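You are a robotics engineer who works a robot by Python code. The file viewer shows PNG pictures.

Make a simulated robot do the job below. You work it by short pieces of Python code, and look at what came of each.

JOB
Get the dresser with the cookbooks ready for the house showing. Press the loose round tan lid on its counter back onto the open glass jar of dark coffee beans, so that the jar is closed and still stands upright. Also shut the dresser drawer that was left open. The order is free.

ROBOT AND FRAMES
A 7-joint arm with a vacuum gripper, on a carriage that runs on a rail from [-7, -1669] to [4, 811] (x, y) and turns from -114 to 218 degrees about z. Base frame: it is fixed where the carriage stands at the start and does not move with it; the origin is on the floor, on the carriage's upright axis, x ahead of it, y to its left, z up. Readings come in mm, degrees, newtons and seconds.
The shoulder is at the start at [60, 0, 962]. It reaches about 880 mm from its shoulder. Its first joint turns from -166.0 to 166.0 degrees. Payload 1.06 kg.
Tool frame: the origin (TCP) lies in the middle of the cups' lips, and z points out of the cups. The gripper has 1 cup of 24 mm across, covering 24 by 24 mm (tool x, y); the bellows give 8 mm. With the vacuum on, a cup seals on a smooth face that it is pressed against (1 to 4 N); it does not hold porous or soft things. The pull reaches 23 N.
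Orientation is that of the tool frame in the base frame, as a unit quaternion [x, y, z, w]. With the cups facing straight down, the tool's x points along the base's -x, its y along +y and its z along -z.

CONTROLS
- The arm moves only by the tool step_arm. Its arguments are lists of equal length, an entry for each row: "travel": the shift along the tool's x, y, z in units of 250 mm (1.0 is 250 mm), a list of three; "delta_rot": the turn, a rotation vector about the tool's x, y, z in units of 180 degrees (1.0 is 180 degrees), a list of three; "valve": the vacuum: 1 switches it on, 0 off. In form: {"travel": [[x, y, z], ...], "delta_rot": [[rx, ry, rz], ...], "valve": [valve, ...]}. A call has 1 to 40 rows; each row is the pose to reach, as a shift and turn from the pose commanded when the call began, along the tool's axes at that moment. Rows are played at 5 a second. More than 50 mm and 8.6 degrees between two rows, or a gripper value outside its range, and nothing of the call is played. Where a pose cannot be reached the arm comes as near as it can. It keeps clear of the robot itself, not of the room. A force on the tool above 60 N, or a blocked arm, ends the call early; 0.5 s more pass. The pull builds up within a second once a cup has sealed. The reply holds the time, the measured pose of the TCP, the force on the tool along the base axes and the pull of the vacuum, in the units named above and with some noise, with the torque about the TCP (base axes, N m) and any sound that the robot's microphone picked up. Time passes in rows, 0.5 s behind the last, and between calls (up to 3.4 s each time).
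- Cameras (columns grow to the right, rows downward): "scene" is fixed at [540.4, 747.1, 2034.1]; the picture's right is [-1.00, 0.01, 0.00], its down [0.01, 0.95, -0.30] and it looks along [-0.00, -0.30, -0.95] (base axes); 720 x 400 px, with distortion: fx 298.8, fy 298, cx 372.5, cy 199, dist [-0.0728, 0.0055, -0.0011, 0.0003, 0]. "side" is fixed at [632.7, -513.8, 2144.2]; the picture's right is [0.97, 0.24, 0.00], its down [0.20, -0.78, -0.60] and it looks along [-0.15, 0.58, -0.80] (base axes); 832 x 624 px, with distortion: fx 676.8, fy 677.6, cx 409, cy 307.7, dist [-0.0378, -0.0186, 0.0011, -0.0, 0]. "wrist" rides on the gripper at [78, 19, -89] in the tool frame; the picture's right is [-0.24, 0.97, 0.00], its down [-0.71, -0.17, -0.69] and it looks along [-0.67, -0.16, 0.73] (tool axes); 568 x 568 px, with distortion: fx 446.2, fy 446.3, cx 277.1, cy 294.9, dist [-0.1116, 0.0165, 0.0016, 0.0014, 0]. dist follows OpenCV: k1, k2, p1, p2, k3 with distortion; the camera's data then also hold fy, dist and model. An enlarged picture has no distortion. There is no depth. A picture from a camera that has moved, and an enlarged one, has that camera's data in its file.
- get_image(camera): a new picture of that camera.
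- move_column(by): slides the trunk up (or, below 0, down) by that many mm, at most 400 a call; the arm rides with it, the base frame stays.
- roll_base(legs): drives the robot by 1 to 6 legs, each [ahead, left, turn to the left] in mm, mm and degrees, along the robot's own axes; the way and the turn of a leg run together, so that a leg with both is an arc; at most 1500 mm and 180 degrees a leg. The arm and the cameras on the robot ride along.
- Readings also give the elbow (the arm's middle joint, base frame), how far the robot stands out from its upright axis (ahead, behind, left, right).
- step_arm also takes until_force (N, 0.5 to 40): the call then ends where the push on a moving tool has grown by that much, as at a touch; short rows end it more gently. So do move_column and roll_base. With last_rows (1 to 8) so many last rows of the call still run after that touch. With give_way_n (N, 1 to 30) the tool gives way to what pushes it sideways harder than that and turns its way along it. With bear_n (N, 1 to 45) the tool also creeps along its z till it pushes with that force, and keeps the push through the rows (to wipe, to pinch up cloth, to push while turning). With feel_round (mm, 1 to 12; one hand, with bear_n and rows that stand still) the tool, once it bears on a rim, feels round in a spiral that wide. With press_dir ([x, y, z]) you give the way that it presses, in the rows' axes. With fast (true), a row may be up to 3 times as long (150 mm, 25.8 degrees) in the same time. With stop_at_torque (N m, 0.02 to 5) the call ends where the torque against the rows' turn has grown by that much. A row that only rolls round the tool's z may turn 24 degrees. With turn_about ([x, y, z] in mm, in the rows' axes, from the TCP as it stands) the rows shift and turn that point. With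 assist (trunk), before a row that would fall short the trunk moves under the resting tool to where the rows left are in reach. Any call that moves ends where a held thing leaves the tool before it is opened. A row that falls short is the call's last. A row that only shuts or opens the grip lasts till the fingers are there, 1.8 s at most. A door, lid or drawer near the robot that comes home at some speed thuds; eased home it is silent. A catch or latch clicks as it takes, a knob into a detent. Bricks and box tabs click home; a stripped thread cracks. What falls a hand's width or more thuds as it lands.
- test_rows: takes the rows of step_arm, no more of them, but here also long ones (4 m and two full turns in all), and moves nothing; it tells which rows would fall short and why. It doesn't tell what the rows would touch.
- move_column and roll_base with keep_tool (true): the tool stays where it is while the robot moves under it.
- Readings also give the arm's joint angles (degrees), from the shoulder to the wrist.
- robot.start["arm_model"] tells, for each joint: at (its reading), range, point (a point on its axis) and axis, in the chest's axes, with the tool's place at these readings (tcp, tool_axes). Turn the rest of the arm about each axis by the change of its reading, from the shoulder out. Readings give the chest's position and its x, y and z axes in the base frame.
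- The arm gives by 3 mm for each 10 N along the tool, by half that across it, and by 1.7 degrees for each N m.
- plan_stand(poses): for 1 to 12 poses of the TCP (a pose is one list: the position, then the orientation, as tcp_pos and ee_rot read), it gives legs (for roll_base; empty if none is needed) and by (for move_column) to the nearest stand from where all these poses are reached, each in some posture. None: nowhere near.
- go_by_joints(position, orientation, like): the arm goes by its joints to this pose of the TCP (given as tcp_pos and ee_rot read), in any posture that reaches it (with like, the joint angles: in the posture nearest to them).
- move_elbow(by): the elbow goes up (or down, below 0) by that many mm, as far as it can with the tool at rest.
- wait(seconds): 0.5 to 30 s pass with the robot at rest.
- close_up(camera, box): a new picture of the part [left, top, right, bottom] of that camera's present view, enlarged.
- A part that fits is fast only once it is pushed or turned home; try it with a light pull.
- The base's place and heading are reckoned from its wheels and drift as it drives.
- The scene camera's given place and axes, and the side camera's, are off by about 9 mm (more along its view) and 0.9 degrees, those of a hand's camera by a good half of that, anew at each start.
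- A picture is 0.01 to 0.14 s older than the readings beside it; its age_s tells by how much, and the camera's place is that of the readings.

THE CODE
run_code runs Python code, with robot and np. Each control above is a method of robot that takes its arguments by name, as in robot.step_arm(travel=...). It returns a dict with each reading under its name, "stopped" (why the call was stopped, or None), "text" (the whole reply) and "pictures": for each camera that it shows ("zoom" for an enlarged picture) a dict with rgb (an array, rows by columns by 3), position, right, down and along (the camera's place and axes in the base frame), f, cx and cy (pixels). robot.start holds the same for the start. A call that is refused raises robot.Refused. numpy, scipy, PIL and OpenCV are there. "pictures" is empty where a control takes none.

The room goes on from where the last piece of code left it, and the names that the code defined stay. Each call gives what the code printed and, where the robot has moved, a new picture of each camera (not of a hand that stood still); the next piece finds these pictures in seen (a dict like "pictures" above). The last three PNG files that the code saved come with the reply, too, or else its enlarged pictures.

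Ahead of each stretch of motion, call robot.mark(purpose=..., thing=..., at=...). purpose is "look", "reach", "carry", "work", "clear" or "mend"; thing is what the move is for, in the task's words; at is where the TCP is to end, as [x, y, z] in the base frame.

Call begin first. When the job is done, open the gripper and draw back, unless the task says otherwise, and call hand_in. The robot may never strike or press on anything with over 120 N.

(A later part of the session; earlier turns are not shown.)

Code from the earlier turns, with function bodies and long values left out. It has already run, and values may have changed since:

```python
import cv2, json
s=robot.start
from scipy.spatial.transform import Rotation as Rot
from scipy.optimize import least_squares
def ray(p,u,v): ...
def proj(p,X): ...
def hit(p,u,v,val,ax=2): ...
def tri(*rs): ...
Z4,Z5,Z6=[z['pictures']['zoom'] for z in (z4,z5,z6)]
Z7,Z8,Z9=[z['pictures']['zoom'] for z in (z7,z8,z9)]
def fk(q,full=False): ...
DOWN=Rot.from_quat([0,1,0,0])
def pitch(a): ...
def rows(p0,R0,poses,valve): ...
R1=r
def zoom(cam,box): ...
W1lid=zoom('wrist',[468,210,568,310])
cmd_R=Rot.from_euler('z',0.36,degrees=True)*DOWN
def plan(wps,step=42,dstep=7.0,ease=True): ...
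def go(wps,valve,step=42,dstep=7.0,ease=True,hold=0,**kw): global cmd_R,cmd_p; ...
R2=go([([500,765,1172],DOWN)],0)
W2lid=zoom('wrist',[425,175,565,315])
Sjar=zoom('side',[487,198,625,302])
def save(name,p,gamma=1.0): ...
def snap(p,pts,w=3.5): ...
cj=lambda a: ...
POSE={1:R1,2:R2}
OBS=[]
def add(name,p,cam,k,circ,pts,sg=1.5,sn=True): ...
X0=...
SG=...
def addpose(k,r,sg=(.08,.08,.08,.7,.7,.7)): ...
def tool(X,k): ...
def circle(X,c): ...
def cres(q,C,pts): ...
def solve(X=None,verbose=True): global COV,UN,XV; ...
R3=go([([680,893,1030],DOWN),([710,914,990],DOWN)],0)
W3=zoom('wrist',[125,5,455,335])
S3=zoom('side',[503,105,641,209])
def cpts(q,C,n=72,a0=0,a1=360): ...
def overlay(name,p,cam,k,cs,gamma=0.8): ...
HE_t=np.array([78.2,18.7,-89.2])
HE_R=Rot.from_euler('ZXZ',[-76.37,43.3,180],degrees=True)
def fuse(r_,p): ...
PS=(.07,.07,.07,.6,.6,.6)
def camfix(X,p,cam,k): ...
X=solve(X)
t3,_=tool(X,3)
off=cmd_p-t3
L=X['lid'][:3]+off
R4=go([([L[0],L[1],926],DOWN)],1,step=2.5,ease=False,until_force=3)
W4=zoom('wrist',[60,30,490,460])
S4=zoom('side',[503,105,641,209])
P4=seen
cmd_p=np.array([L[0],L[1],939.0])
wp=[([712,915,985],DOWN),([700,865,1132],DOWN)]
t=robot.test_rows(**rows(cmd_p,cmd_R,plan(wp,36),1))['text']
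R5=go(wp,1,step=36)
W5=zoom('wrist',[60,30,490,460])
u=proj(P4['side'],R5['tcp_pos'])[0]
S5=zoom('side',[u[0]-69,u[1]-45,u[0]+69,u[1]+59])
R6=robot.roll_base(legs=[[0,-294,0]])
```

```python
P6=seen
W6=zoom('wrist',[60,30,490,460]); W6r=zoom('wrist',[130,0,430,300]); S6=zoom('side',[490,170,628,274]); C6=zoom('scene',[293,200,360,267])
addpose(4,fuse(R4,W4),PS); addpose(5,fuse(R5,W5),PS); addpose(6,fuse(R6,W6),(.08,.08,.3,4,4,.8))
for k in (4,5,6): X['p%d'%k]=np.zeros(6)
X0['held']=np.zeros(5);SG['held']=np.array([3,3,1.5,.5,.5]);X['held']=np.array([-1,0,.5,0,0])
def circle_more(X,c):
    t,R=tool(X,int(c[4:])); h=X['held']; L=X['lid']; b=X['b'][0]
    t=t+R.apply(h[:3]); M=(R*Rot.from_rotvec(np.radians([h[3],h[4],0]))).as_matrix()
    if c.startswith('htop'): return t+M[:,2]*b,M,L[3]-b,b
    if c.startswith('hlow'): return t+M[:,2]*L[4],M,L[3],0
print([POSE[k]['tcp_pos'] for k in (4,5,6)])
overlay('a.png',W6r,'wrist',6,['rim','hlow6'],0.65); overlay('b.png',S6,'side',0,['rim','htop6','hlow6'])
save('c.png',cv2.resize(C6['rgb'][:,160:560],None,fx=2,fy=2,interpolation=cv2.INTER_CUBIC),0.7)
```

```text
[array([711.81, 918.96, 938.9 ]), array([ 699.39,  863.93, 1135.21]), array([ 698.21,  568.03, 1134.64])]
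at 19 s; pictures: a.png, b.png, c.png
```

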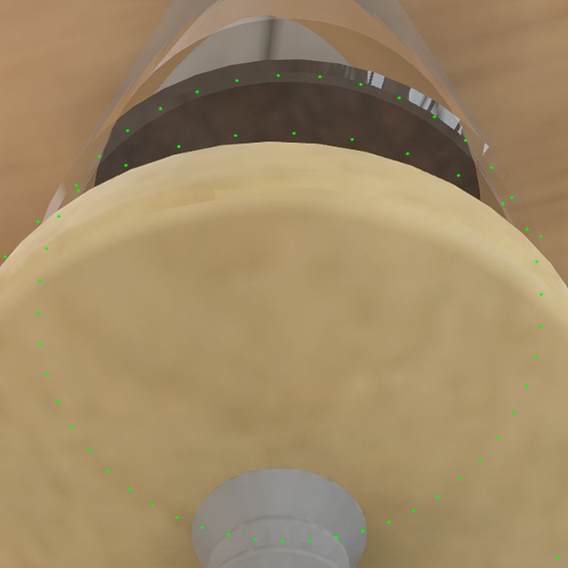

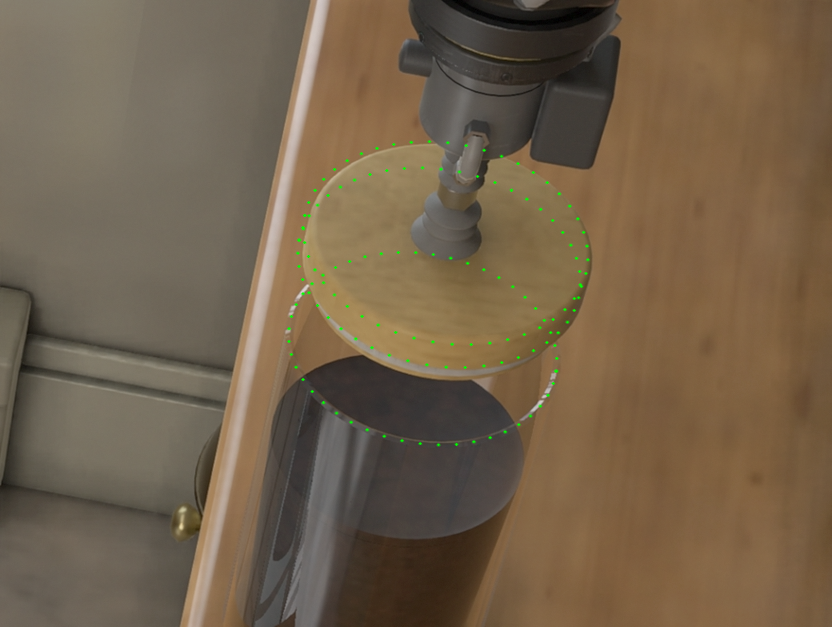

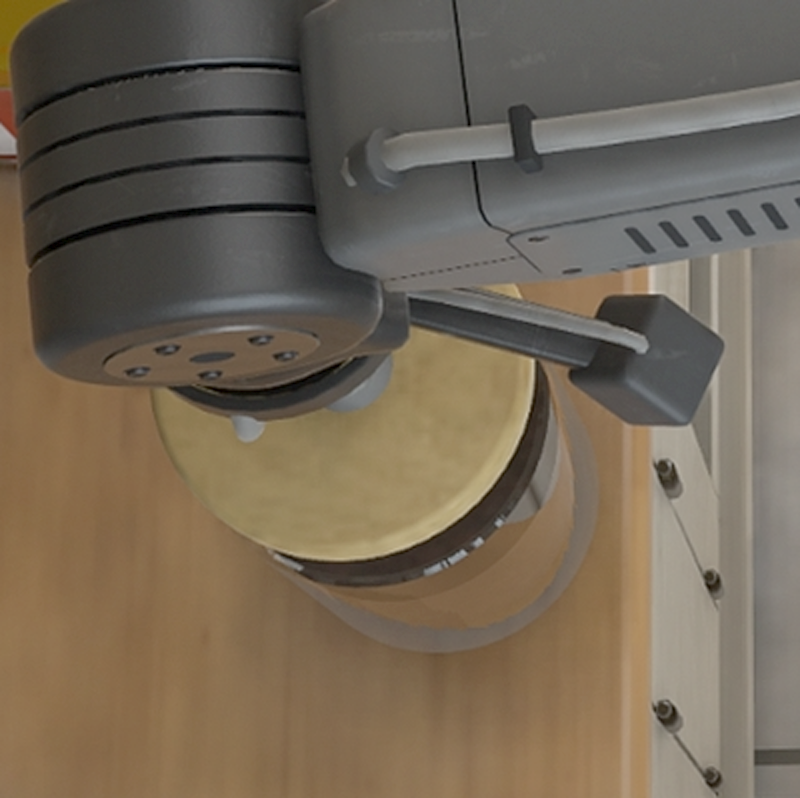

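```python
X0['w']=np.array([3.0]);SG['w']=np.array([1.0]);X['w']=np.array([3.0])
cm0=circle_more
def circle_more(X,c):
    J=X['jar']
    if c=='rimi': return J[:3],np.eye(3),J[3]-X['w'][0]/2,0
    if c=='rimo': return J[:3],np.eye(3),J[3]+X['w'][0]/2,0
    return cm0(X,c)
n0=len(OBS)
add('W6r',W6r,'wrist',6,'rimi',[(120,148),(135,133),(160,114),(200,95),(250,84),(290,82),(335,86),(395,105),(460,150)],1)
add('W6r',W6r,'wrist',6,'rimo',[(135,106),(165,88),(200,72),(250,61),(290,59),(335,63),(395,80),(430,97)],1.5)
for nm,p,k in (('W5',W5,5),('W6',W6,6)):
    add(nm,p,'wrist',k,'hlow%d'%k,[(110,137),(140,111),(180,87),(230,70),(285,64),(340,70),(390,86),(430,109),(460,133)],1)
    add(nm,p,'wrist',k,'htop%d'%k,[(46,238),(39,280),(44,322),(60,363),(90,403),(130,434),(180,459),(225,472)],1)
    add(nm,p,'wrist',k,'htop%d'%k,[(350,473),(400,457),(445,432),(485,400),(515,358),(530,315),(533,275),(526,235)],1)
add('S6',S6,'side',0,'htop6',[(306,228),(314,203),(332,178),(360,158),(395,147),(430,144)],1)
add('S6',S6,'side',0,'htop6',[(520,163),(550,182),(575,209),(588,237),(591,262)],1)
add('S6',S6,'side',0,'hlow6',[(305,272),(316,300),(340,328),(375,351),(420,366),(460,369),(500,363),(540,346),(568,322)],1.5)
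add('C6',C6,'scene',0,'htop6',cj([(154,410),(165,448),(190,490),(225,524),(275,551),(330,561),(380,557),(430,538),(475,505),(510,460),(530,410),(535,375)]),1.0)
add('S5',S5,'side',0,'htop5',[(292,310),(301,287),(322,266),(355,251),(395,246)],1)
add('S5',S5,'side',0,'htop5',[(470,258),(500,273),(527,298),(540,323)],1)
add('S5',S5,'side',0,'cup5',[(384,318),(388,327),(400,334),(418,337),(435,334),(446,322)],1.5)
add('S6',S6,'side',0,'cup6',[(411,235),(416,247),(430,256),(448,259),(467,256),(481,242)],1.5)
add('S4',S4,'side',0,'cup4',[(374,406),(378,416),(390,424),(405,426),(420,423),(431,411)],1.5)
X=solve(X)
def rel(X):
    c,M,_,_=circle(X,'hlow6'); return X['jar'][:3]-c
Jm=np.array([(rel(UN(XV+1e-4*e))-rel(X))/1e-4 for e in np.eye(len(XV))]).T
print('rim minus flange underside',rel(X),'+-',np.sqrt(np.diag(Jm@COV@Jm.T)),'lid axis',np.degrees(circle(X,'hlow6')[1][:2,2]))
overlay('a.png',W6r,'wrist',6,['rimi','rimo','hlow6','beans'],0.65); overlay('b.png',S6,'side',0,['rim','htop6','hlow6']); overlay('c.png',C6,'scene',0,['rim','htop6','hlow6'])
q=camfix(X,S5,'side',0); t5,_=tool(X,5)
for rr in (44,45,46,47):
    d=np.arange(15,40,.25); e=[np.abs(cres(q,(circle(X,'htop5')[0]+[0,0,X['b'][0]-dd],np.eye(3),rr,0),np.array([[410,441.],[440,441],[370,434]]))).mean() for dd in d]; print(rr,'plug bottom below top',d[np.argmin(e)])
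q=camfix(X,Sjar,'side',0); d=np.arange(880,940,.5); e=[np.abs(cres(q,(np.r_[X['jar'][:2],dd],np.eye(3),50,0),np.array([[385,560.],[440,551],[470,533],[330,553]]))).mean() for dd in d]; print('counter',d[np.argmin(e)],min(e))
```

```text
side [ 0.45  0.01 -0.3  -0.32 -0.96 -3.11] +- [0.1  0.11 0.12 3.25 3.06 4.98]
scene [ -0.74   1.06   0.38 -21.16  -9.4   -7.21] +- [0.14 0.23 0.15 3.58 2.67 2.78]
wrist [ 0.03 -0.29 -0.1   0.89  0.34  7.03] +- [0.1  0.11 0.12 0.21 0.2  0.39]
lid [713.71 917.85 938.    50.06  13.93] +- [0.46 0.53 0.61 0.13 0.29]
jar [ 700.75  568.84 1078.23   48.51 1025.34   47.33] +- [0.82 0.81 0.56 0.16 0.61 0.18]
rc [12.58] +- [0.05]
b [1.83] +- [0.26]
p1 [-0.02 -0.02 -0.01  0.09  0.14  0.38] +- [0.06 0.06 0.06 0.49 0.52 0.52]
p2 [ 0.01  0.01  0.01  0.19 -0.11 -0.35] +- [0.06 0.06 0.06 0.39 0.45 0.42]
p3 [-0.01  0.01  0.   -0.29 -0.22 -0.27] +- [0.07 0.07 0.07 0.4  0.5  0.47]
wf [0.] +- [0.]
sf [-0.] +- [0.]
p4 [ 0.   -0.   -0.    0.11  0.01  0.02] +- [0.07 0.07 0.07 0.45 0.54 0.51]
p5 [ 0.01 -0.   -0.   -0.2   0.22  0.23] +- [0.07 0.07 0.07 0.39 0.54 0.47]
p6 [-0.02 -0.01 -0.01  0.67  0.16 -0.08] +- [0.08 0.08 0.3  0.79 0.8  0.53]
held [-1.74 -0.85  0.56  0.2  -0.09] +- [0.16 0.08 0.25 0.16 0.19]
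w [3.04] +- [0.09]
[('W1lid', 'lidtop', 0.63), ('W2lid', 'lidtop', 0.4), ('Slid', 'lidtop', 0.83), ('Z2', 'lidtop', 0.43), ('Z2', 'lidlow', 0.34), ('W1lid', 'lidlow', 0.82), ('W2lid', 'lidlow', 1.3), ('Slid', 'lidlow', 1.5), ('Sjar', 'rim', 0.84), ('Cjar', 'rim', 0.92), ('W2rim', 'rim', 1.85), ('Sjar', 'beans', 0.52), ('W2rim', 'beans', 0.37), ('Cjar', 'beans', 0.52), ('W1cup', 'cup1', 0.69), ('S1cup', 'cup1', 0.42), ('S2cup', 'cup2', 0.42), ('W3', 'lidtop', 0.22), ('W3', 'lidtop', 0.47), ('W3', 'lidlow', 0.29), ('S3', 'cup3', 0.53), ('W6r', 'rimi', 0.29), ('W6r', 'rimo', 0.24), ('W5', 'hlow5', 0.32), ('W5', 'htop5', 0.33), ('W5', 'htop5', 0.32), ('W6', 'hlow6', 0.24), ('W6', 'htop6', 0.32), ('W6', 'htop6', 0.29), ('S6', 'htop6', 0.48), ('S6', 'htop6', 1.21), ('S6', 'hlow6', 0.65), ('C6', 'htop6', 0.99), ('S5', 'htop5', 0.41), ('S5', 'htop5', 1.64), ('S5', 'cup5', 0.31), ('S6', 'cup6', 0.53), ('S4', 'cup4', 0.22)]
rim minus flange underside [  0.14   1.55 -41.83] +- [0.17 0.14 0.4 ] lid axis [-0.05 -0.24]
44 plug bottom below top 25.25
45 plug bottom below top 24.5
46 plug bottom below top 23.5
47 plug bottom below top 22.75
counter 916.5 0.9916475543718349
at 19 s; pictures: a.png, b.png, c.png
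```

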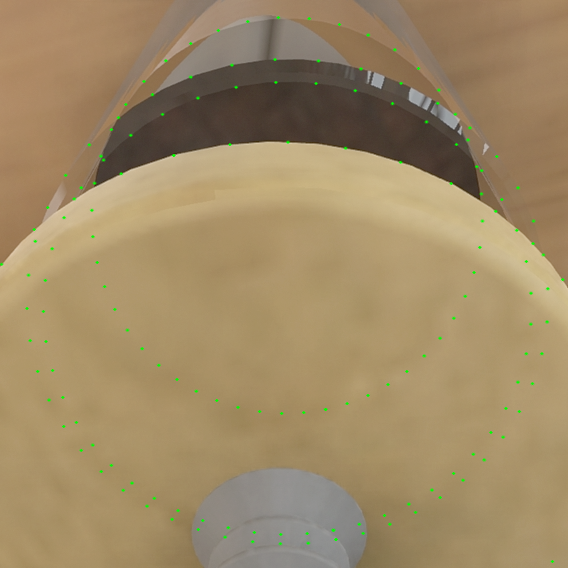

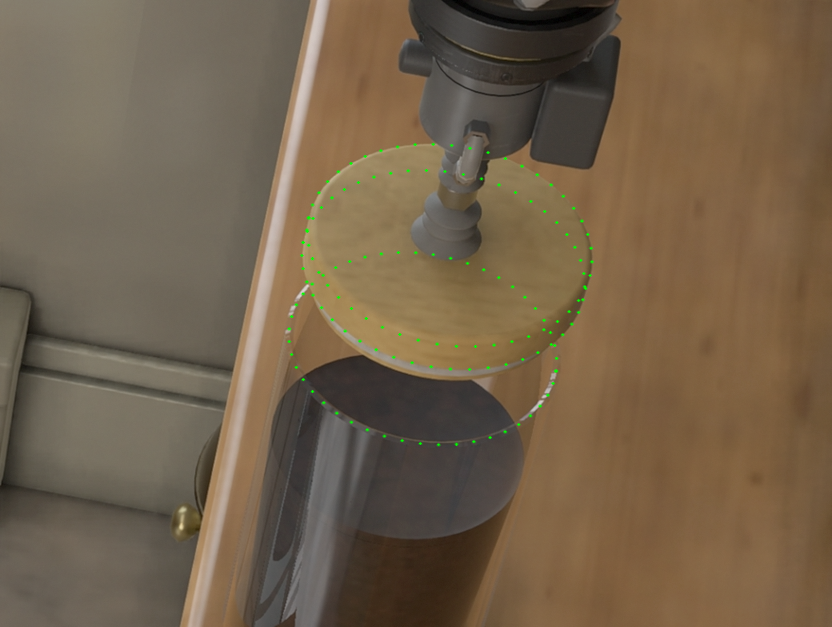

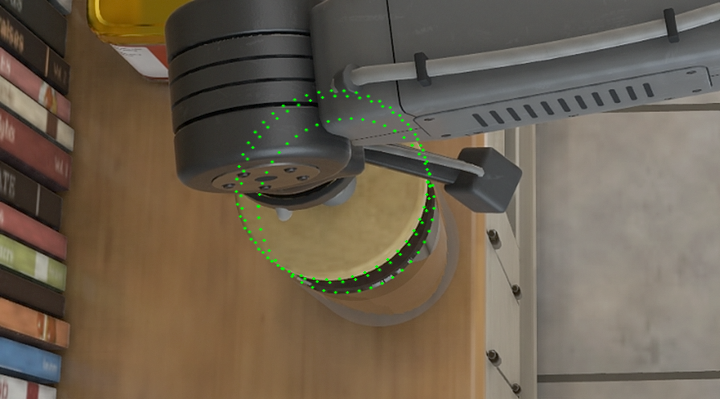

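```python
cmd_p=tool(X,6)[0].copy(); HOME=cmd_p+rel(X); print('home',HOME)
robot.mark(purpose='carry',thing='round tan lid',at=HOME.round(1).tolist())
R7=go([(HOME+[0,0,13],DOWN)],1,step=12,hold=2)
W7r=zoom('wrist',[130,0,430,300]); S7=zoom('side',[490,170,628,274]); C7=zoom('scene',[293,200,360,267])
def addauto(nm,p,cam,k,c,a0,a1,n,sg=1.0,w=3.5):
    pts=cpts(camfix(X,p,cam,k),circle(X,c),n,a0,a1); OBS.append((nm,p,cam,k,c,snap(p,pts,w),sg))
f7=fuse(R7,W7r); f7['tcp_pos']=f7['tcp_pos']+X['p6'][3:]*[1,1,0]; print(f7)
addpose(7,f7,(.08,.08,.3,1,1,.8)); X['p7']=np.zeros(6)
overlay('a.png',W7r,'wrist',7,['rimi','rimo','hlow7','beans'],0.65); overlay('b.png',S7,'side',0,['rim','htop7']); overlay('c.png',C7,'scene',0,['htop7'])
```

```text
home [ 699.02  569.75 1092.73]
stopped: None | cmd [ 699.02  569.75 1105.73]
t: 20.1
tcp_pos: [697.9, 569.3, 1105.8]
ee_rot: [0.001, 1.0, 0.0, -0.001]
force: [-1.2, 0.9, 0.2]
mean force: [0.47, 0.32, -0.42]
ft_torque: [0.01, 0.02, -0.01]
pull: 23.0
joint angles: [-4.3, 54.6, 4.2, 46.4, -3.5, 79.2, 7.9]
elbow: [353.7, 525.1, 1330.4]
joints allow a turn about the tool's z of: [180.0, -190.0]
trunk travel left (down, up): [-579.0, 11.0]
robot x, y, heading: [4.2, 500.1, 0.4]
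stands out: [739.0, 223.0, 524.0, 2379.0]
chest position: [3.2, 499.3, 1171.9]
chest axes: [[1.0, 0.0062, 0.0], [-0.0062, 1.0, 0.0], [0.0, 0.0, 1.0]]
{'tcp_pos': array([ 698.82,  569.63, 1106.3 ]), 'ee_rot': array([ 0.,  1.,  0., -0.])}
at 20 s; pictures: scene, wrist, side, a.png, b.png, c.png
```

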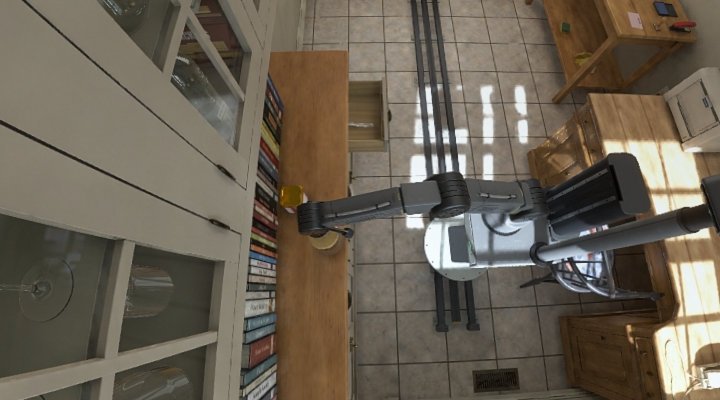

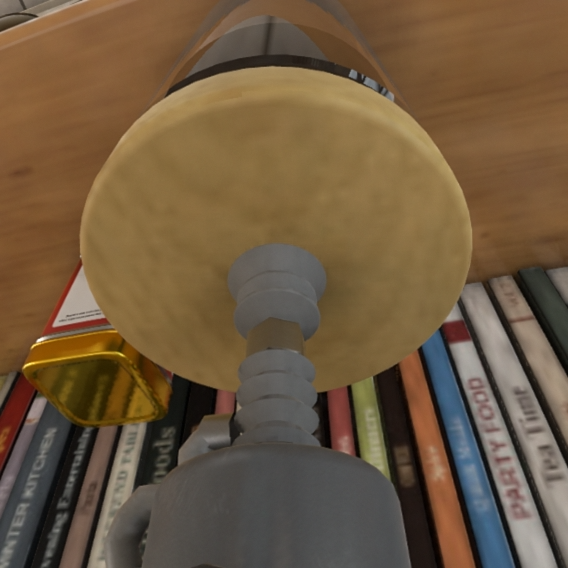

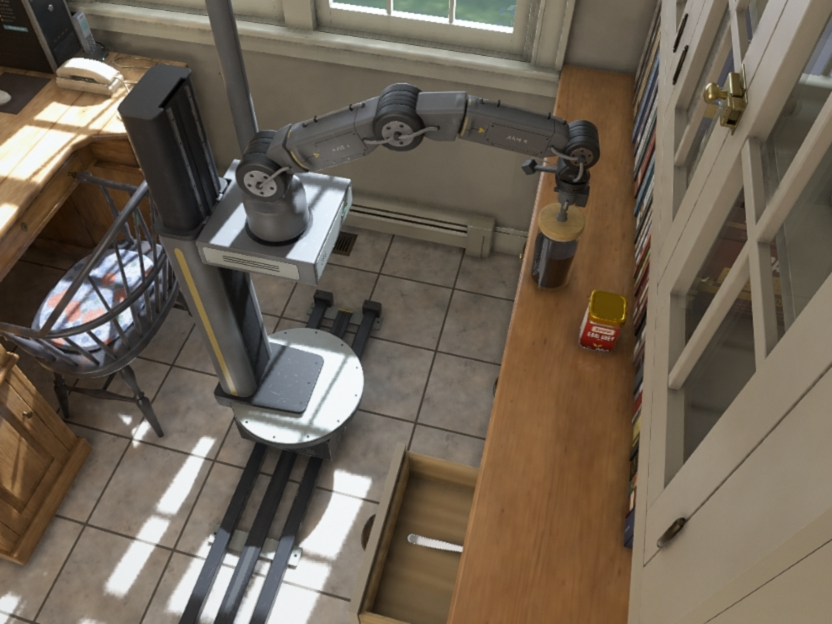

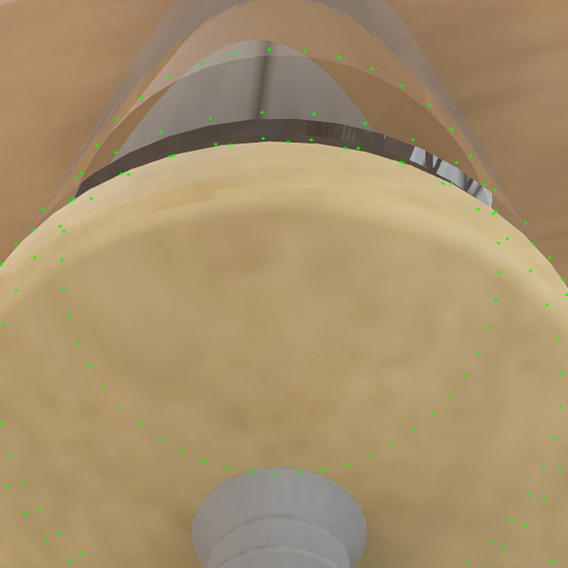

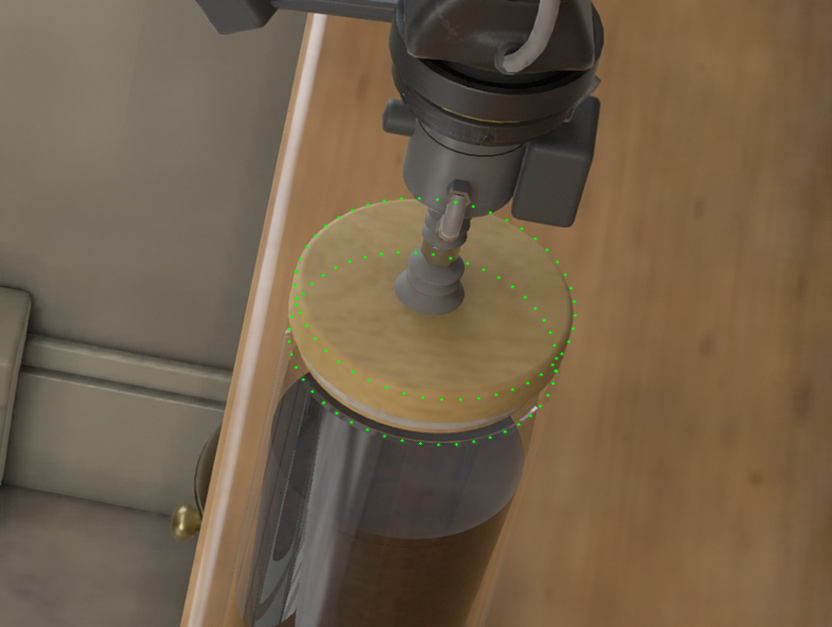

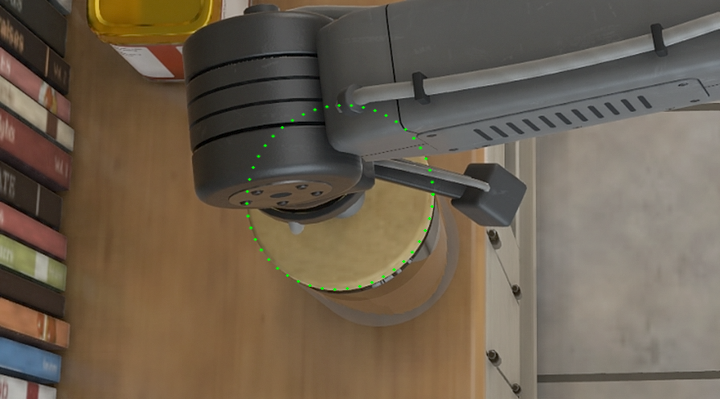

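```python
add('W7r',W7r,'wrist',7,'rimo',[(95,172),(130,152),(170,135),(215,124),(250,119),(290,119),(330,123),(380,134),(405,143)],1.2)
add('W7r',W7r,'wrist',7,'beans',[(125,116),(160,90),(195,71),(330,61),(370,73),(405,92),(435,116)],2)
add('S7',S7,'side',0,'htop7',[(293,278),(301,255),(319,231),(346,213),(380,201),(410,198)],1)
add('S7',S7,'side',0,'htop7',[(530,236),(552,257),(567,282),(574,312)],1)
addauto('C7',C7,'scene',0,'htop7',10,170,14,1.0,2.5)
X=solve(X,False)
print([(n,c,round(float(np.sqrt(np.mean(cres(camfix(X,p,cam,k),circle(X,c),pts)**2))),2)) for n,p,cam,k,c,pts,sg in OBS[-5:]])
def rel(X,k=7):
    c,M,_,_=circle(X,'hlow%d'%k); return X['jar'][:3]-c
print(rel(X,6),rel(X),tool(X,7)[0],X['p7'],np.degrees(circle(X,'hlow7')[1][:2,2]))
```

```text
[('W7r', 'rimo', 0.37), ('W7r', 'beans', 0.36), ('S7', 'htop7', 0.4), ('S7', 'htop7', 0.2), ('C7', 'htop7', 0.58)]
[  0.15   1.6  -42.03] [  0.8   -0.02 -13.04] [ 698.41  569.71 1105.8 ] [-0.01  0.01 -0.01 -0.41  0.08 -0.49] [-0.03 -0.23]
at 20 s; pictures: none, as the robot has not moved
```

```python
cmd_p=tool(X,7)[0].copy(); HOME=cmd_p+rel(X); print('home',HOME)
robot.mark(purpose='work',thing='round tan lid onto the glass jar',at=HOME.round(1).tolist())
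R8=go([(HOME+[0,0,11.6],DOWN),(HOME+[0,0,-6],DOWN)],1,step=1.7,ease=False,until_force=6)
W8r=zoom('wrist',[130,0,430,300]); S8=zoom('side',[490,195,628,299])
```

```text
home [ 699.21  569.69 1092.76]
stopped: stopped in row 11: the force on the tool changed by as much as was asked; the commanded pose now lies on the row's line, as far along as the tool got | cmd [ 698.9  570.1 1095. ]
t: 22.9
tcp_pos: [698.9, 570.1, 1095.0]
ee_rot: [0.001, 1.0, 0.0, -0.001]
force: [-0.2, -0.3, 1.1]
ft_torque: [-0.01, -0.01, 0.01]
pull: 23.3
joint angles: [-4.3, 55.3, 4.1, 47.0, -3.5, 77.9, 7.9]
elbow: [355.7, 528.6, 1329.0]
joints allow a turn about the tool's z of: [180.0, -190.0]
trunk travel left (down, up): [-579.0, 11.0]
robot x, y, heading: [4.2, 500.1, 0.4]
stands out: [740.0, 223.0, 524.0, 2379.0]
chest position: [3.1, 499.3, 1171.8]
chest axes: [[1.0, 0.0062, 0.0], [-0.0062, 1.0, 0.0], [0.0, 0.0, 1.0]]
stopped in row 11: the force on the tool changed by as much as was asked; the commanded pose now lies on the row's line, as far along as the tool got
at 23 s; pictures: scene, wrist, side, 092_zoom.png, 093_zoom.png
```

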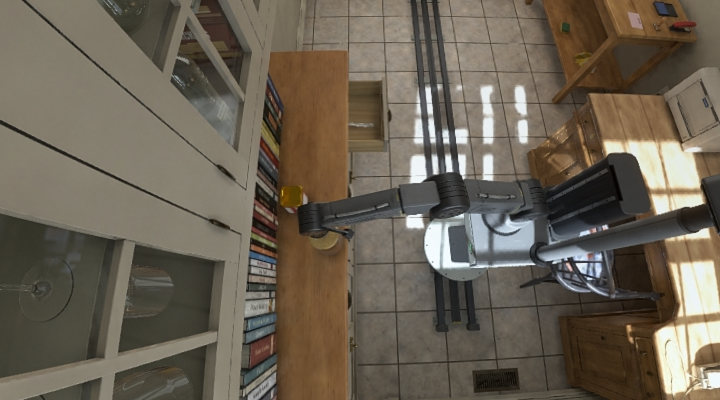

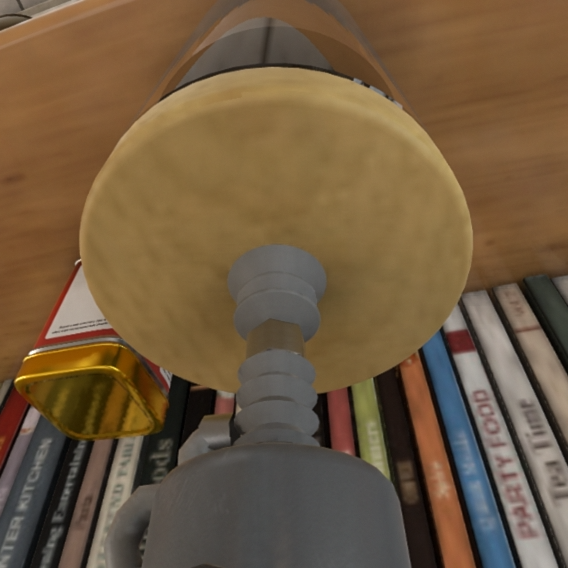

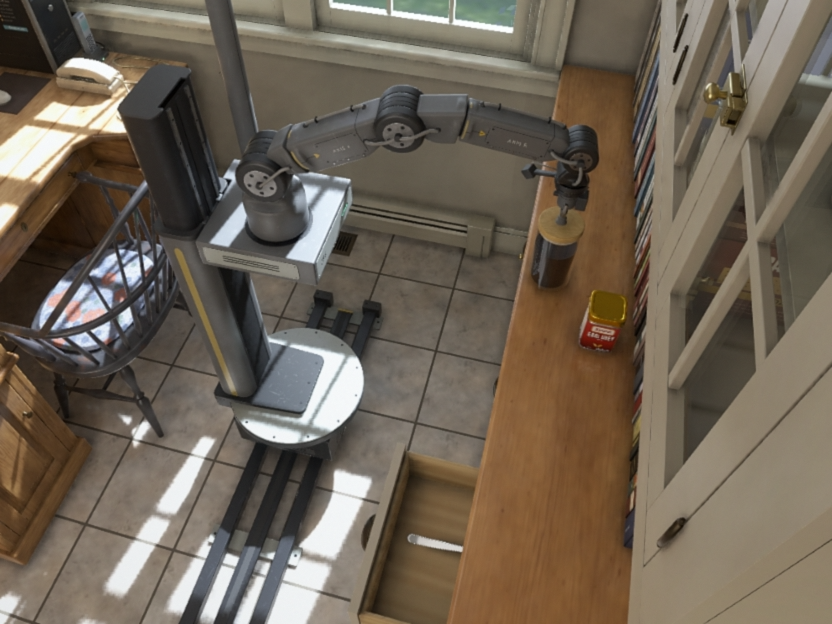

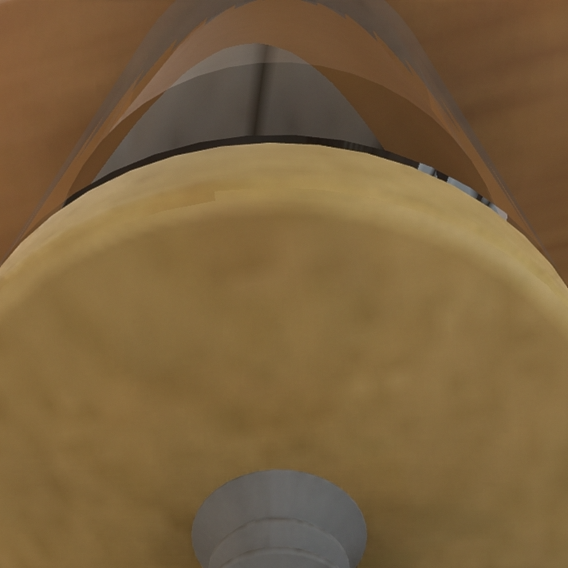

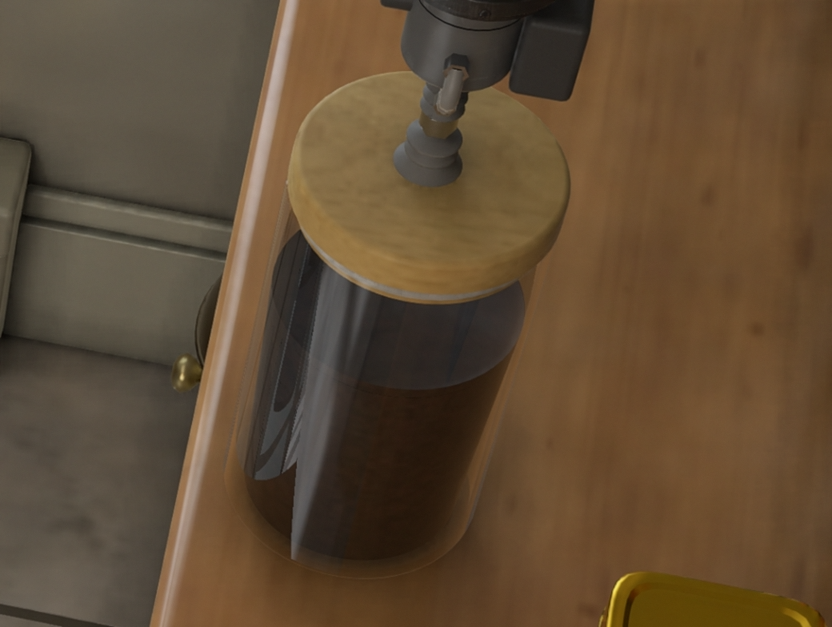

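```python
robot.mark(purpose='work',thing='round tan lid onto the glass jar',at=HOME.round(1).tolist())
n=10
R9=robot.step_arm(travel=[[0,0,0]]*n,delta_rot=[[0,0,0]]*n,valve=[1]*n,bear_n=30); print(R9['text'])
W9r=zoom('wrist',[130,0,430,300]); S9=zoom('side',[490,195,628,299])
def lidgap(p,z0=1093.):
    q=camfix(X,p,'side',0);J=X['jar'];L=X['lid'];b=X['b'][0]
    mk=lambda v:(np.array([v[0],J[1],v[1]-b]),np.eye(3),L[3]-b,b)
    v=np.array([J[0],z0])
    for w in (9,4,2.5):
        pts=np.r_[snap(p,cpts(q,mk(v),8,5,50),w),snap(p,cpts(q,mk(v),10,115,175),w)]
        so=least_squares(lambda v:cres(q,mk(v),pts),v,loss='soft_l1');v=so.x
    return 'dx %.2f gap %.2f rms %.2f'%(v[0]-J[0],v[1]-L[4]-J[2],np.sqrt(np.mean(so.fun**2)))
print(lidgap(S8,1095),'|',lidgap(S9))
```

```text
t: 25.1
tcp_pos: [698.8, 570.8, 1084.5]
ee_rot: [0.002, 1.0, 0.0, 0.003]
force: [-1.3, -1.9, 28.7]
mean force: [-1.32, -1.68, 20.64]
ft_torque: [-0.01, 0.08, 0.01]
pull: 23.2
joint angles: [-4.3, 55.9, 4.1, 47.8, -3.5, 76.1, 8.0]
elbow: [356.2, 528.5, 1324.1]
joints allow a turn about the tool's z of: [180.0, -190.0]
trunk travel left (down, up): [-579.0, 11.0]
robot x, y, heading: [4.2, 500.1, 0.4]
stands out: [739.0, 223.0, 524.0, 2379.0]
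chest position: [-0.4, 497.5, 1172.2]
chest axes: [[1.0, 0.0062, 0.0021], [-0.0062, 1.0, 0.0004], [-0.0021, -0.0004, 1.0]]
heard: snap
dx 0.34 gap 2.19 rms 0.21 | dx 0.23 gap 1.13 rms 0.69
at 25 s; pictures: scene, wrist, side, 096_zoom.png, 097_zoom.png
```

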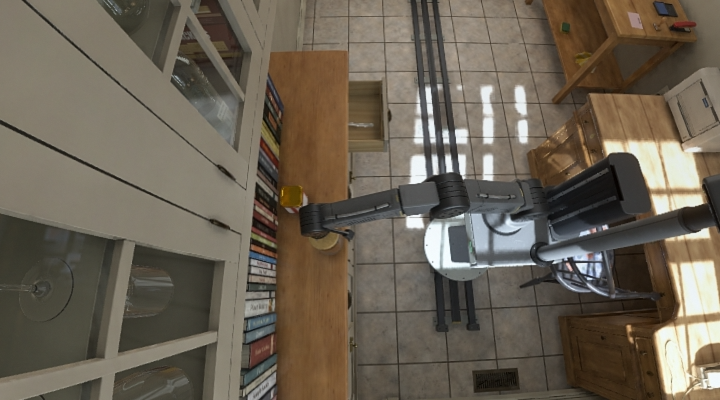

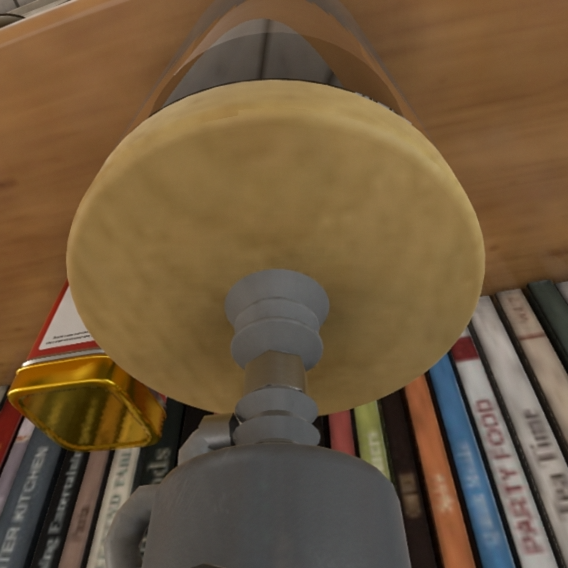

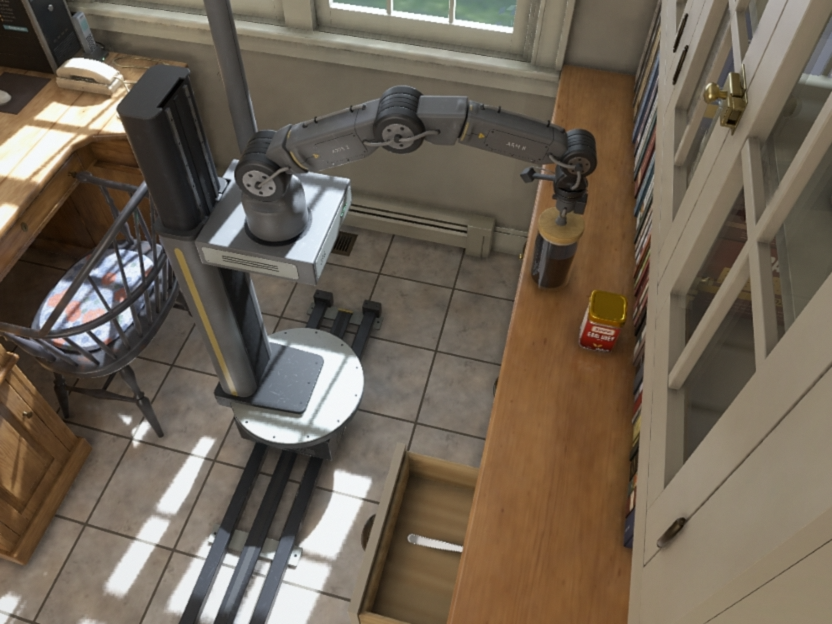

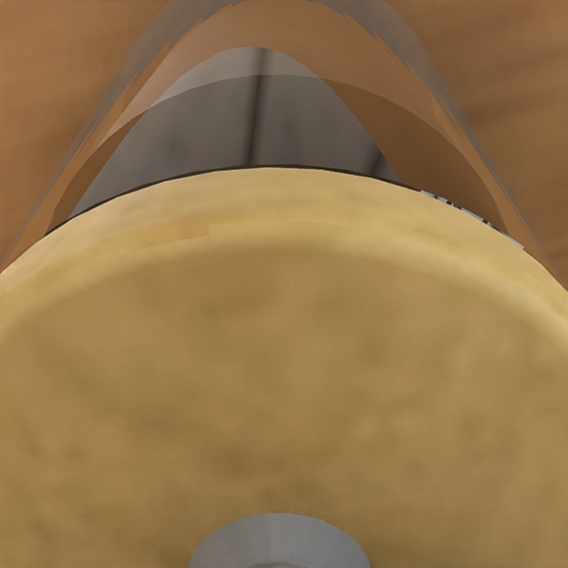

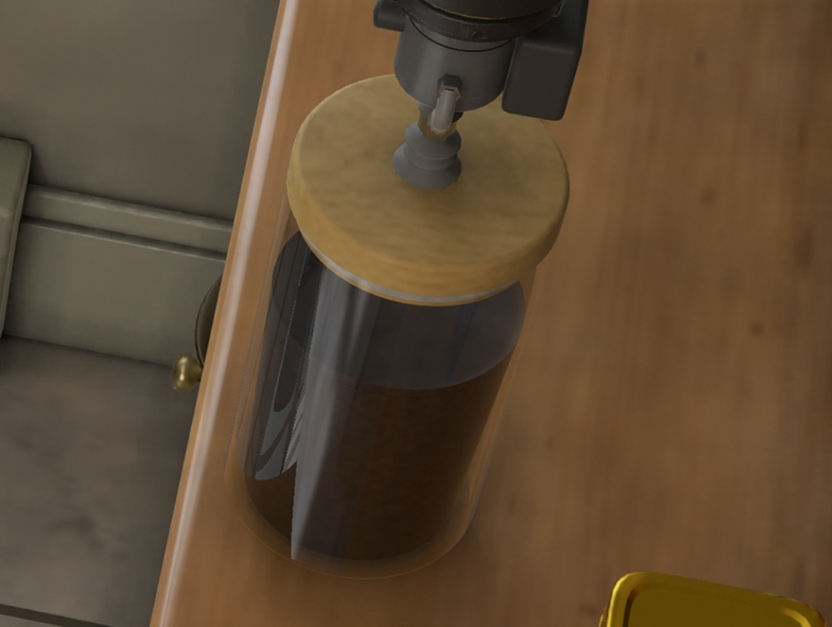

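```python
robot.mark(purpose='work',thing='round tan lid (light pull to check the fit)',at=[699,570,1095])
cmd_p=np.array([HOME[0],HOME[1],1076.0])
R10=go([(cmd_p+[0,0,18],DOWN)],1,step=6,hold=2)
```

```text
stopped: None | cmd [ 699.21  569.69 1094.  ]
t: 26.5
tcp_pos: [699.6, 570.7, 1085.3]
ee_rot: [0.002, 1.0, 0.0, -0.002]
force: [-1.9, 0.0, -4.6]
mean force: [-1.45, -1.43, -3.78]
ft_torque: [-0.03, 0.01, -0.01]
pull: 23.0
joint angles: [-4.3, 55.7, 4.0, 47.6, -3.4, 76.9, 8.0]
elbow: [356.3, 526.3, 1327.0]
joints allow a turn about the tool's z of: [180.0, -190.0]
trunk travel left (down, up): [-579.0, 11.0]
robot x, y, heading: [4.2, 500.1, 0.4]
stands out: [741.0, 223.0, 524.0, 2379.0]
chest position: [1.5, 499.3, 1171.6]
chest axes: [[1.0, 0.0063, -0.0001], [-0.0063, 1.0, 0.0], [0.0001, 0.0, 1.0]]
at 27 s; pictures: scene, wrist, side
```

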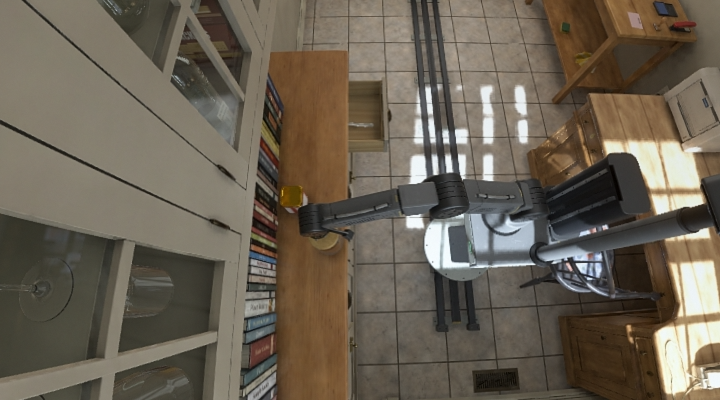

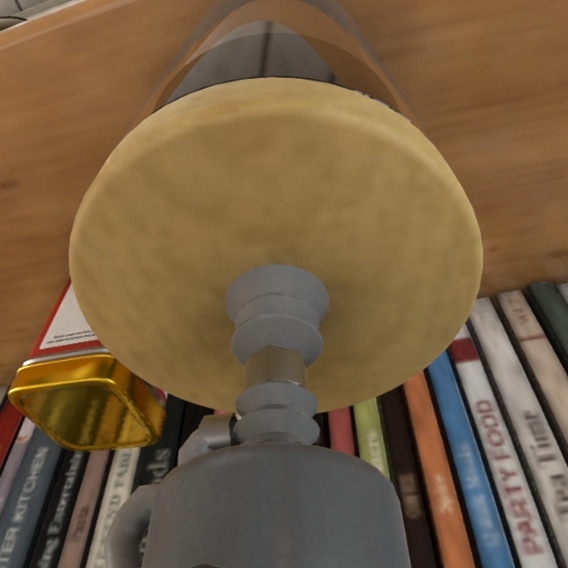

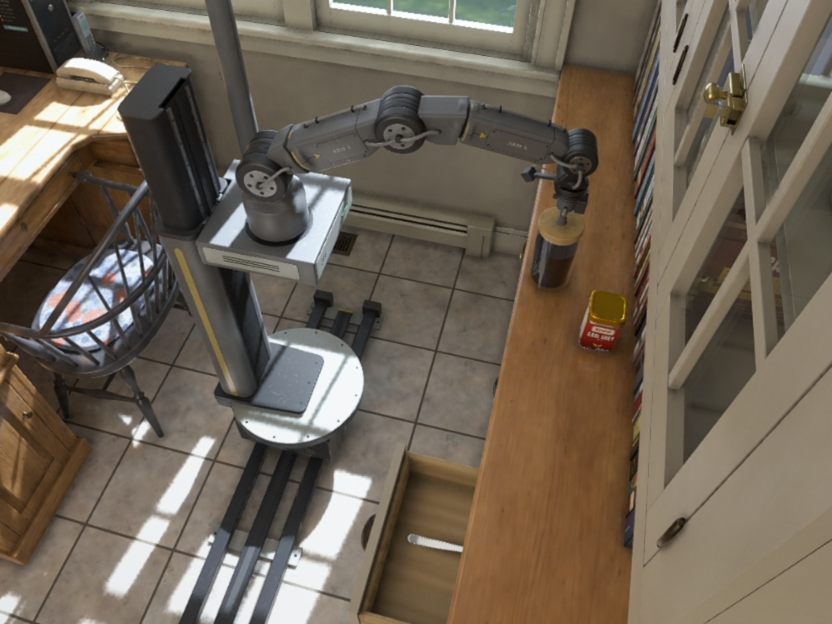

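```python
S10=zoom('side',[490,195,628,299]); W10=zoom('wrist',[130,0,430,300])
print(lidgap(S10))
def shift(a,b,box):
    g=lambda p:cv2.cvtColor(p['rgb'],cv2.COLOR_RGB2GRAY).astype(np.float32)[box[1]:box[3],box[0]:box[2]]
    M=np.eye(2,3,dtype=np.float32); cv2.findTransformECC(g(a),g(b),M,cv2.MOTION_TRANSLATION); return M[:,2]
print('jar shift px',shift(S8,S10,[230,330,560,600]),shift(S9,S10,[230,330,560,600]),'lid shift px',shift(S8,S9,[280,200,580,315]),shift(S9,S10,[280,200,580,315]))
# drawer, with the refined cameras
addpose(0,fuse(s,Z7),PS); X['p0']=np.zeros(6)
w7,w8=camfix(X,Z7,'wrist',0),camfix(X,Z8,'wrist',0); c4=camfix(X,Z4,'scene',0); s5=camfix(X,Z5,'side',0)
a,e=tri(ray(c4,443,293),ray(s5,342,41),ray(w8,399,45));print(a,e)
b,e=tri(ray(c4,434,64),ray(s5,184,586),ray(w7,92,184));print(b,e)
print('counter corner',tri(ray(camfix(X,Z9,'scene',0),95,146),ray(w7,50,519)))
for z in (840,850):
    a=hit(w8,399,45,z);b=hit(w7,92,184,z)
    print(a,b,'bottom',hit(w8,320,4,a[0],0),'handle',hit(w7,292,95,b[0]-2,0),hit(w7,449,53,b[0]-2,0),'next drawer',hit(w8,462,391,z))
```

```text
dx 0.57 gap 1.41 rms 0.40
jar shift px [0.11 0.62] [0.1 0.6] lid shift px [-0.64  1.98] [ 1.13 -0.6 ]
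[454.56 100.22 828.82] [1.022170575168669, 1.1457152252097003, 0.41167504006146005]
[ 454.1  -250.66  827.59] [1.098979496802519, 0.6557828677157259, 1.554625849329848]
counter corner (array([ 637.61, -347.14,  904.72]), [3.8016983316846504, 3.801698331684901])
[451.83  96.51 840.  ] [ 451.42 -248.24  840.  ] bottom [451.83  96.68 713.09] handle [ 449.42 -125.01  768.94] [449.42 -25.67 771.99] next drawer [650.16 152.52 840.  ]
[449.3  92.8 850. ] [ 448.9  -245.01  850.  ] bottom [449.3   92.97 725.64] handle [ 446.9  -124.25  780.55] [446.9  -26.94 783.54] next drawer [643.64 147.68 850.  ]
at 27 s; pictures: 101_zoom.png, 102_zoom.png
```

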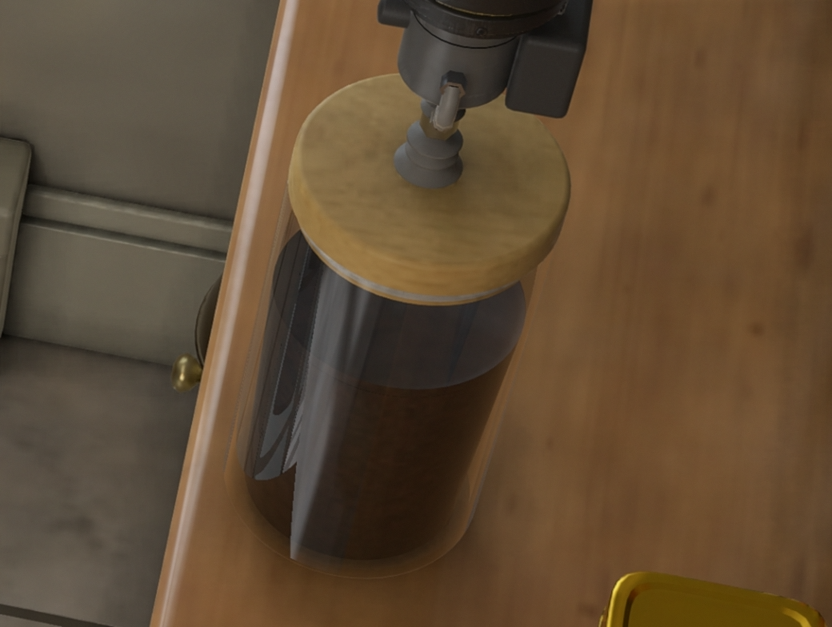

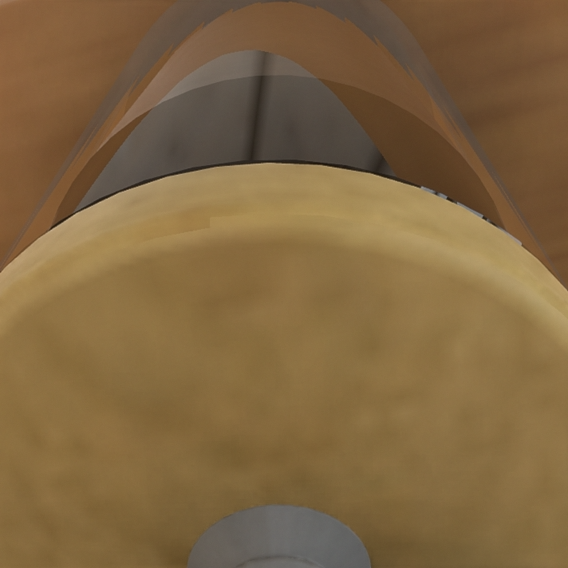

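```python
cmd_p=np.array([699.0,569.7,1087.0]); cmd_R=DOWN
H=pitch(90)
wp=[([696,567,1122],DOWN),([600,450,1110],pitch(12)),([425,30,955],H)]
pl=plan(wp); print(len(pl)); print(np.array([p for p,_ in pl]))
print(robot.test_rows(**rows(cmd_p,cmd_R,pl+[([550,30,955],H),([675,30,955],H)],0))['text'])
```

```text
18
[[ 698.28  569.06 1107.  ]
 [ 680.52  550.67 1120.84]
 [ 654.02  520.77 1118.1 ]
 [ 628.57  490.02 1114.92]
 [ 604.98  457.9  1111.08]
 [ 584.83  424.4  1105.91]
 [ 565.36  390.62 1099.17]
 [ 546.41  356.46 1090.89]
 [ 528.27  322.11 1081.16]
 [ 511.1   287.66 1070.11]
 [ 495.04  253.11 1057.8 ]
 [ 480.19  218.45 1044.33]
 [ 466.66  183.69 1029.78]
 [ 454.54  148.84 1014.22]
 [ 443.92  113.92  997.74]
 [ 434.89   78.96  980.44]
 [ 427.49   43.99  962.4 ]
 [ 425.     30.    955.  ]]
every row is in reach
at 27 s; pictures: scene, wrist, side
```

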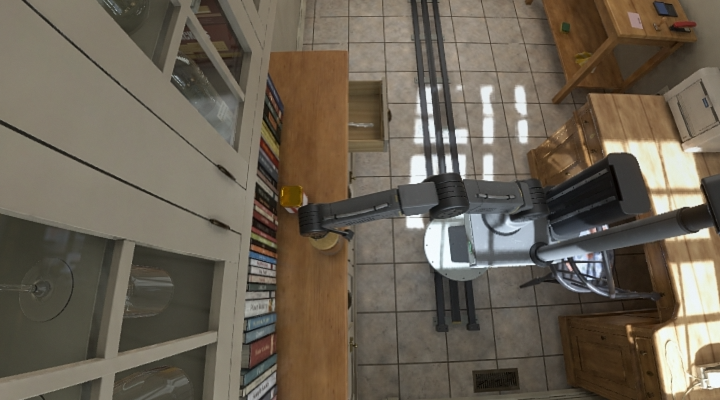

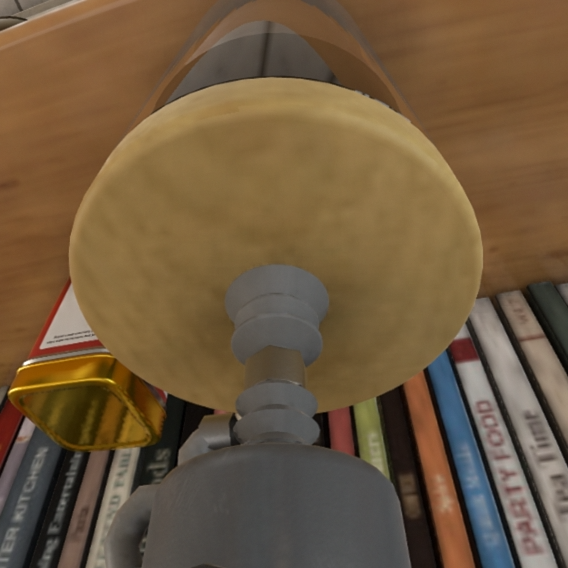

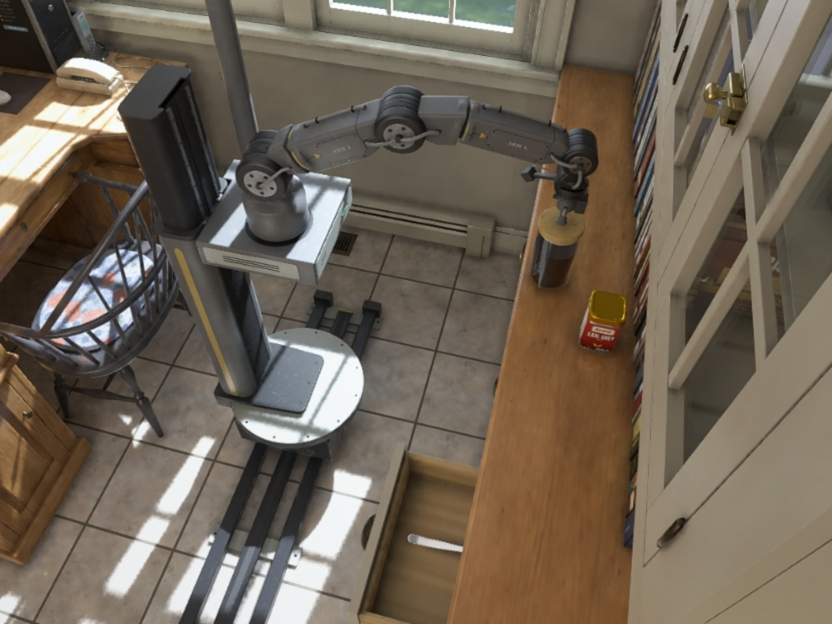

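```python
robot.mark(purpose='clear',thing='round tan lid',at=[696,567,1126])
r=robot.step_arm(travel=[[0,0,0.002],[0,0,0.002],[0,0,0.0]],delta_rot=[[0,0,0]]*3,valve=[0]*3); print(r['text'])
assert r['pull']<2
robot.mark(purpose='reach',thing='open dresser drawer',at=[432,35,775])
wp=[([697,568,1126],DOWN),([600,450,1118],pitch(12)),([430,35,975],H)]
R11=go(wp,0)
```

```text
t: 27.8
tcp_pos: [698.6, 570.4, 1089.8]
ee_rot: [0.001, 1.0, 0.0, 0.001]
force: [-0.5, -1.3, 2.1]
ft_torque: [0.0, 0.0, 0.02]
pull: 0.1
joint angles: [-4.4, 55.6, 4.1, 47.2, -3.4, 77.2, 8.0]
elbow: [353.5, 525.4, 1328.6]
joints allow a turn about the tool's z of: [180.0, -190.0]
trunk travel left (down, up): [-579.0, 11.0]
robot x, y, heading: [4.2, 500.1, 0.4]
stands out: [740.0, 223.0, 524.0, 2379.0]
chest position: [1.0, 499.2, 1171.7]
chest axes: [[1.0, 0.0062, 0.0003], [-0.0062, 1.0, 0.0001], [-0.0003, -0.0001, 1.0]]
stopped: None | cmd [430.  35. 975.]
t: 32.0
tcp_pos: [429.2, 35.7, 975.1]
ee_rot: [-0.002, 0.708, -0.001, 0.707]
force: [0.4, -0.1, -0.5]
ft_torque: [0.01, -0.01, 0.0]
pull: 0.1
joint angles: [117.7, 100.7, 70.2, 90.7, 26.5, 29.4, -132.2]
elbow: [-54.6, 194.2, 1095.0]
joints allow a turn about the tool's z of: [330.0, -70.0]
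trunk travel left (down, up): [-579.0, 11.0]
robot x, y, heading: [4.2, 500.1, 0.4]
stands out: [424.0, 223.0, 524.0, 2379.0]
chest position: [1.3, 499.4, 1171.2]
chest axes: [[1.0, 0.0062, 0.0], [-0.0062, 1.0, 0.0], [0.0, 0.0, 1.0]]
at 32 s; pictures: scene, wrist, side
```

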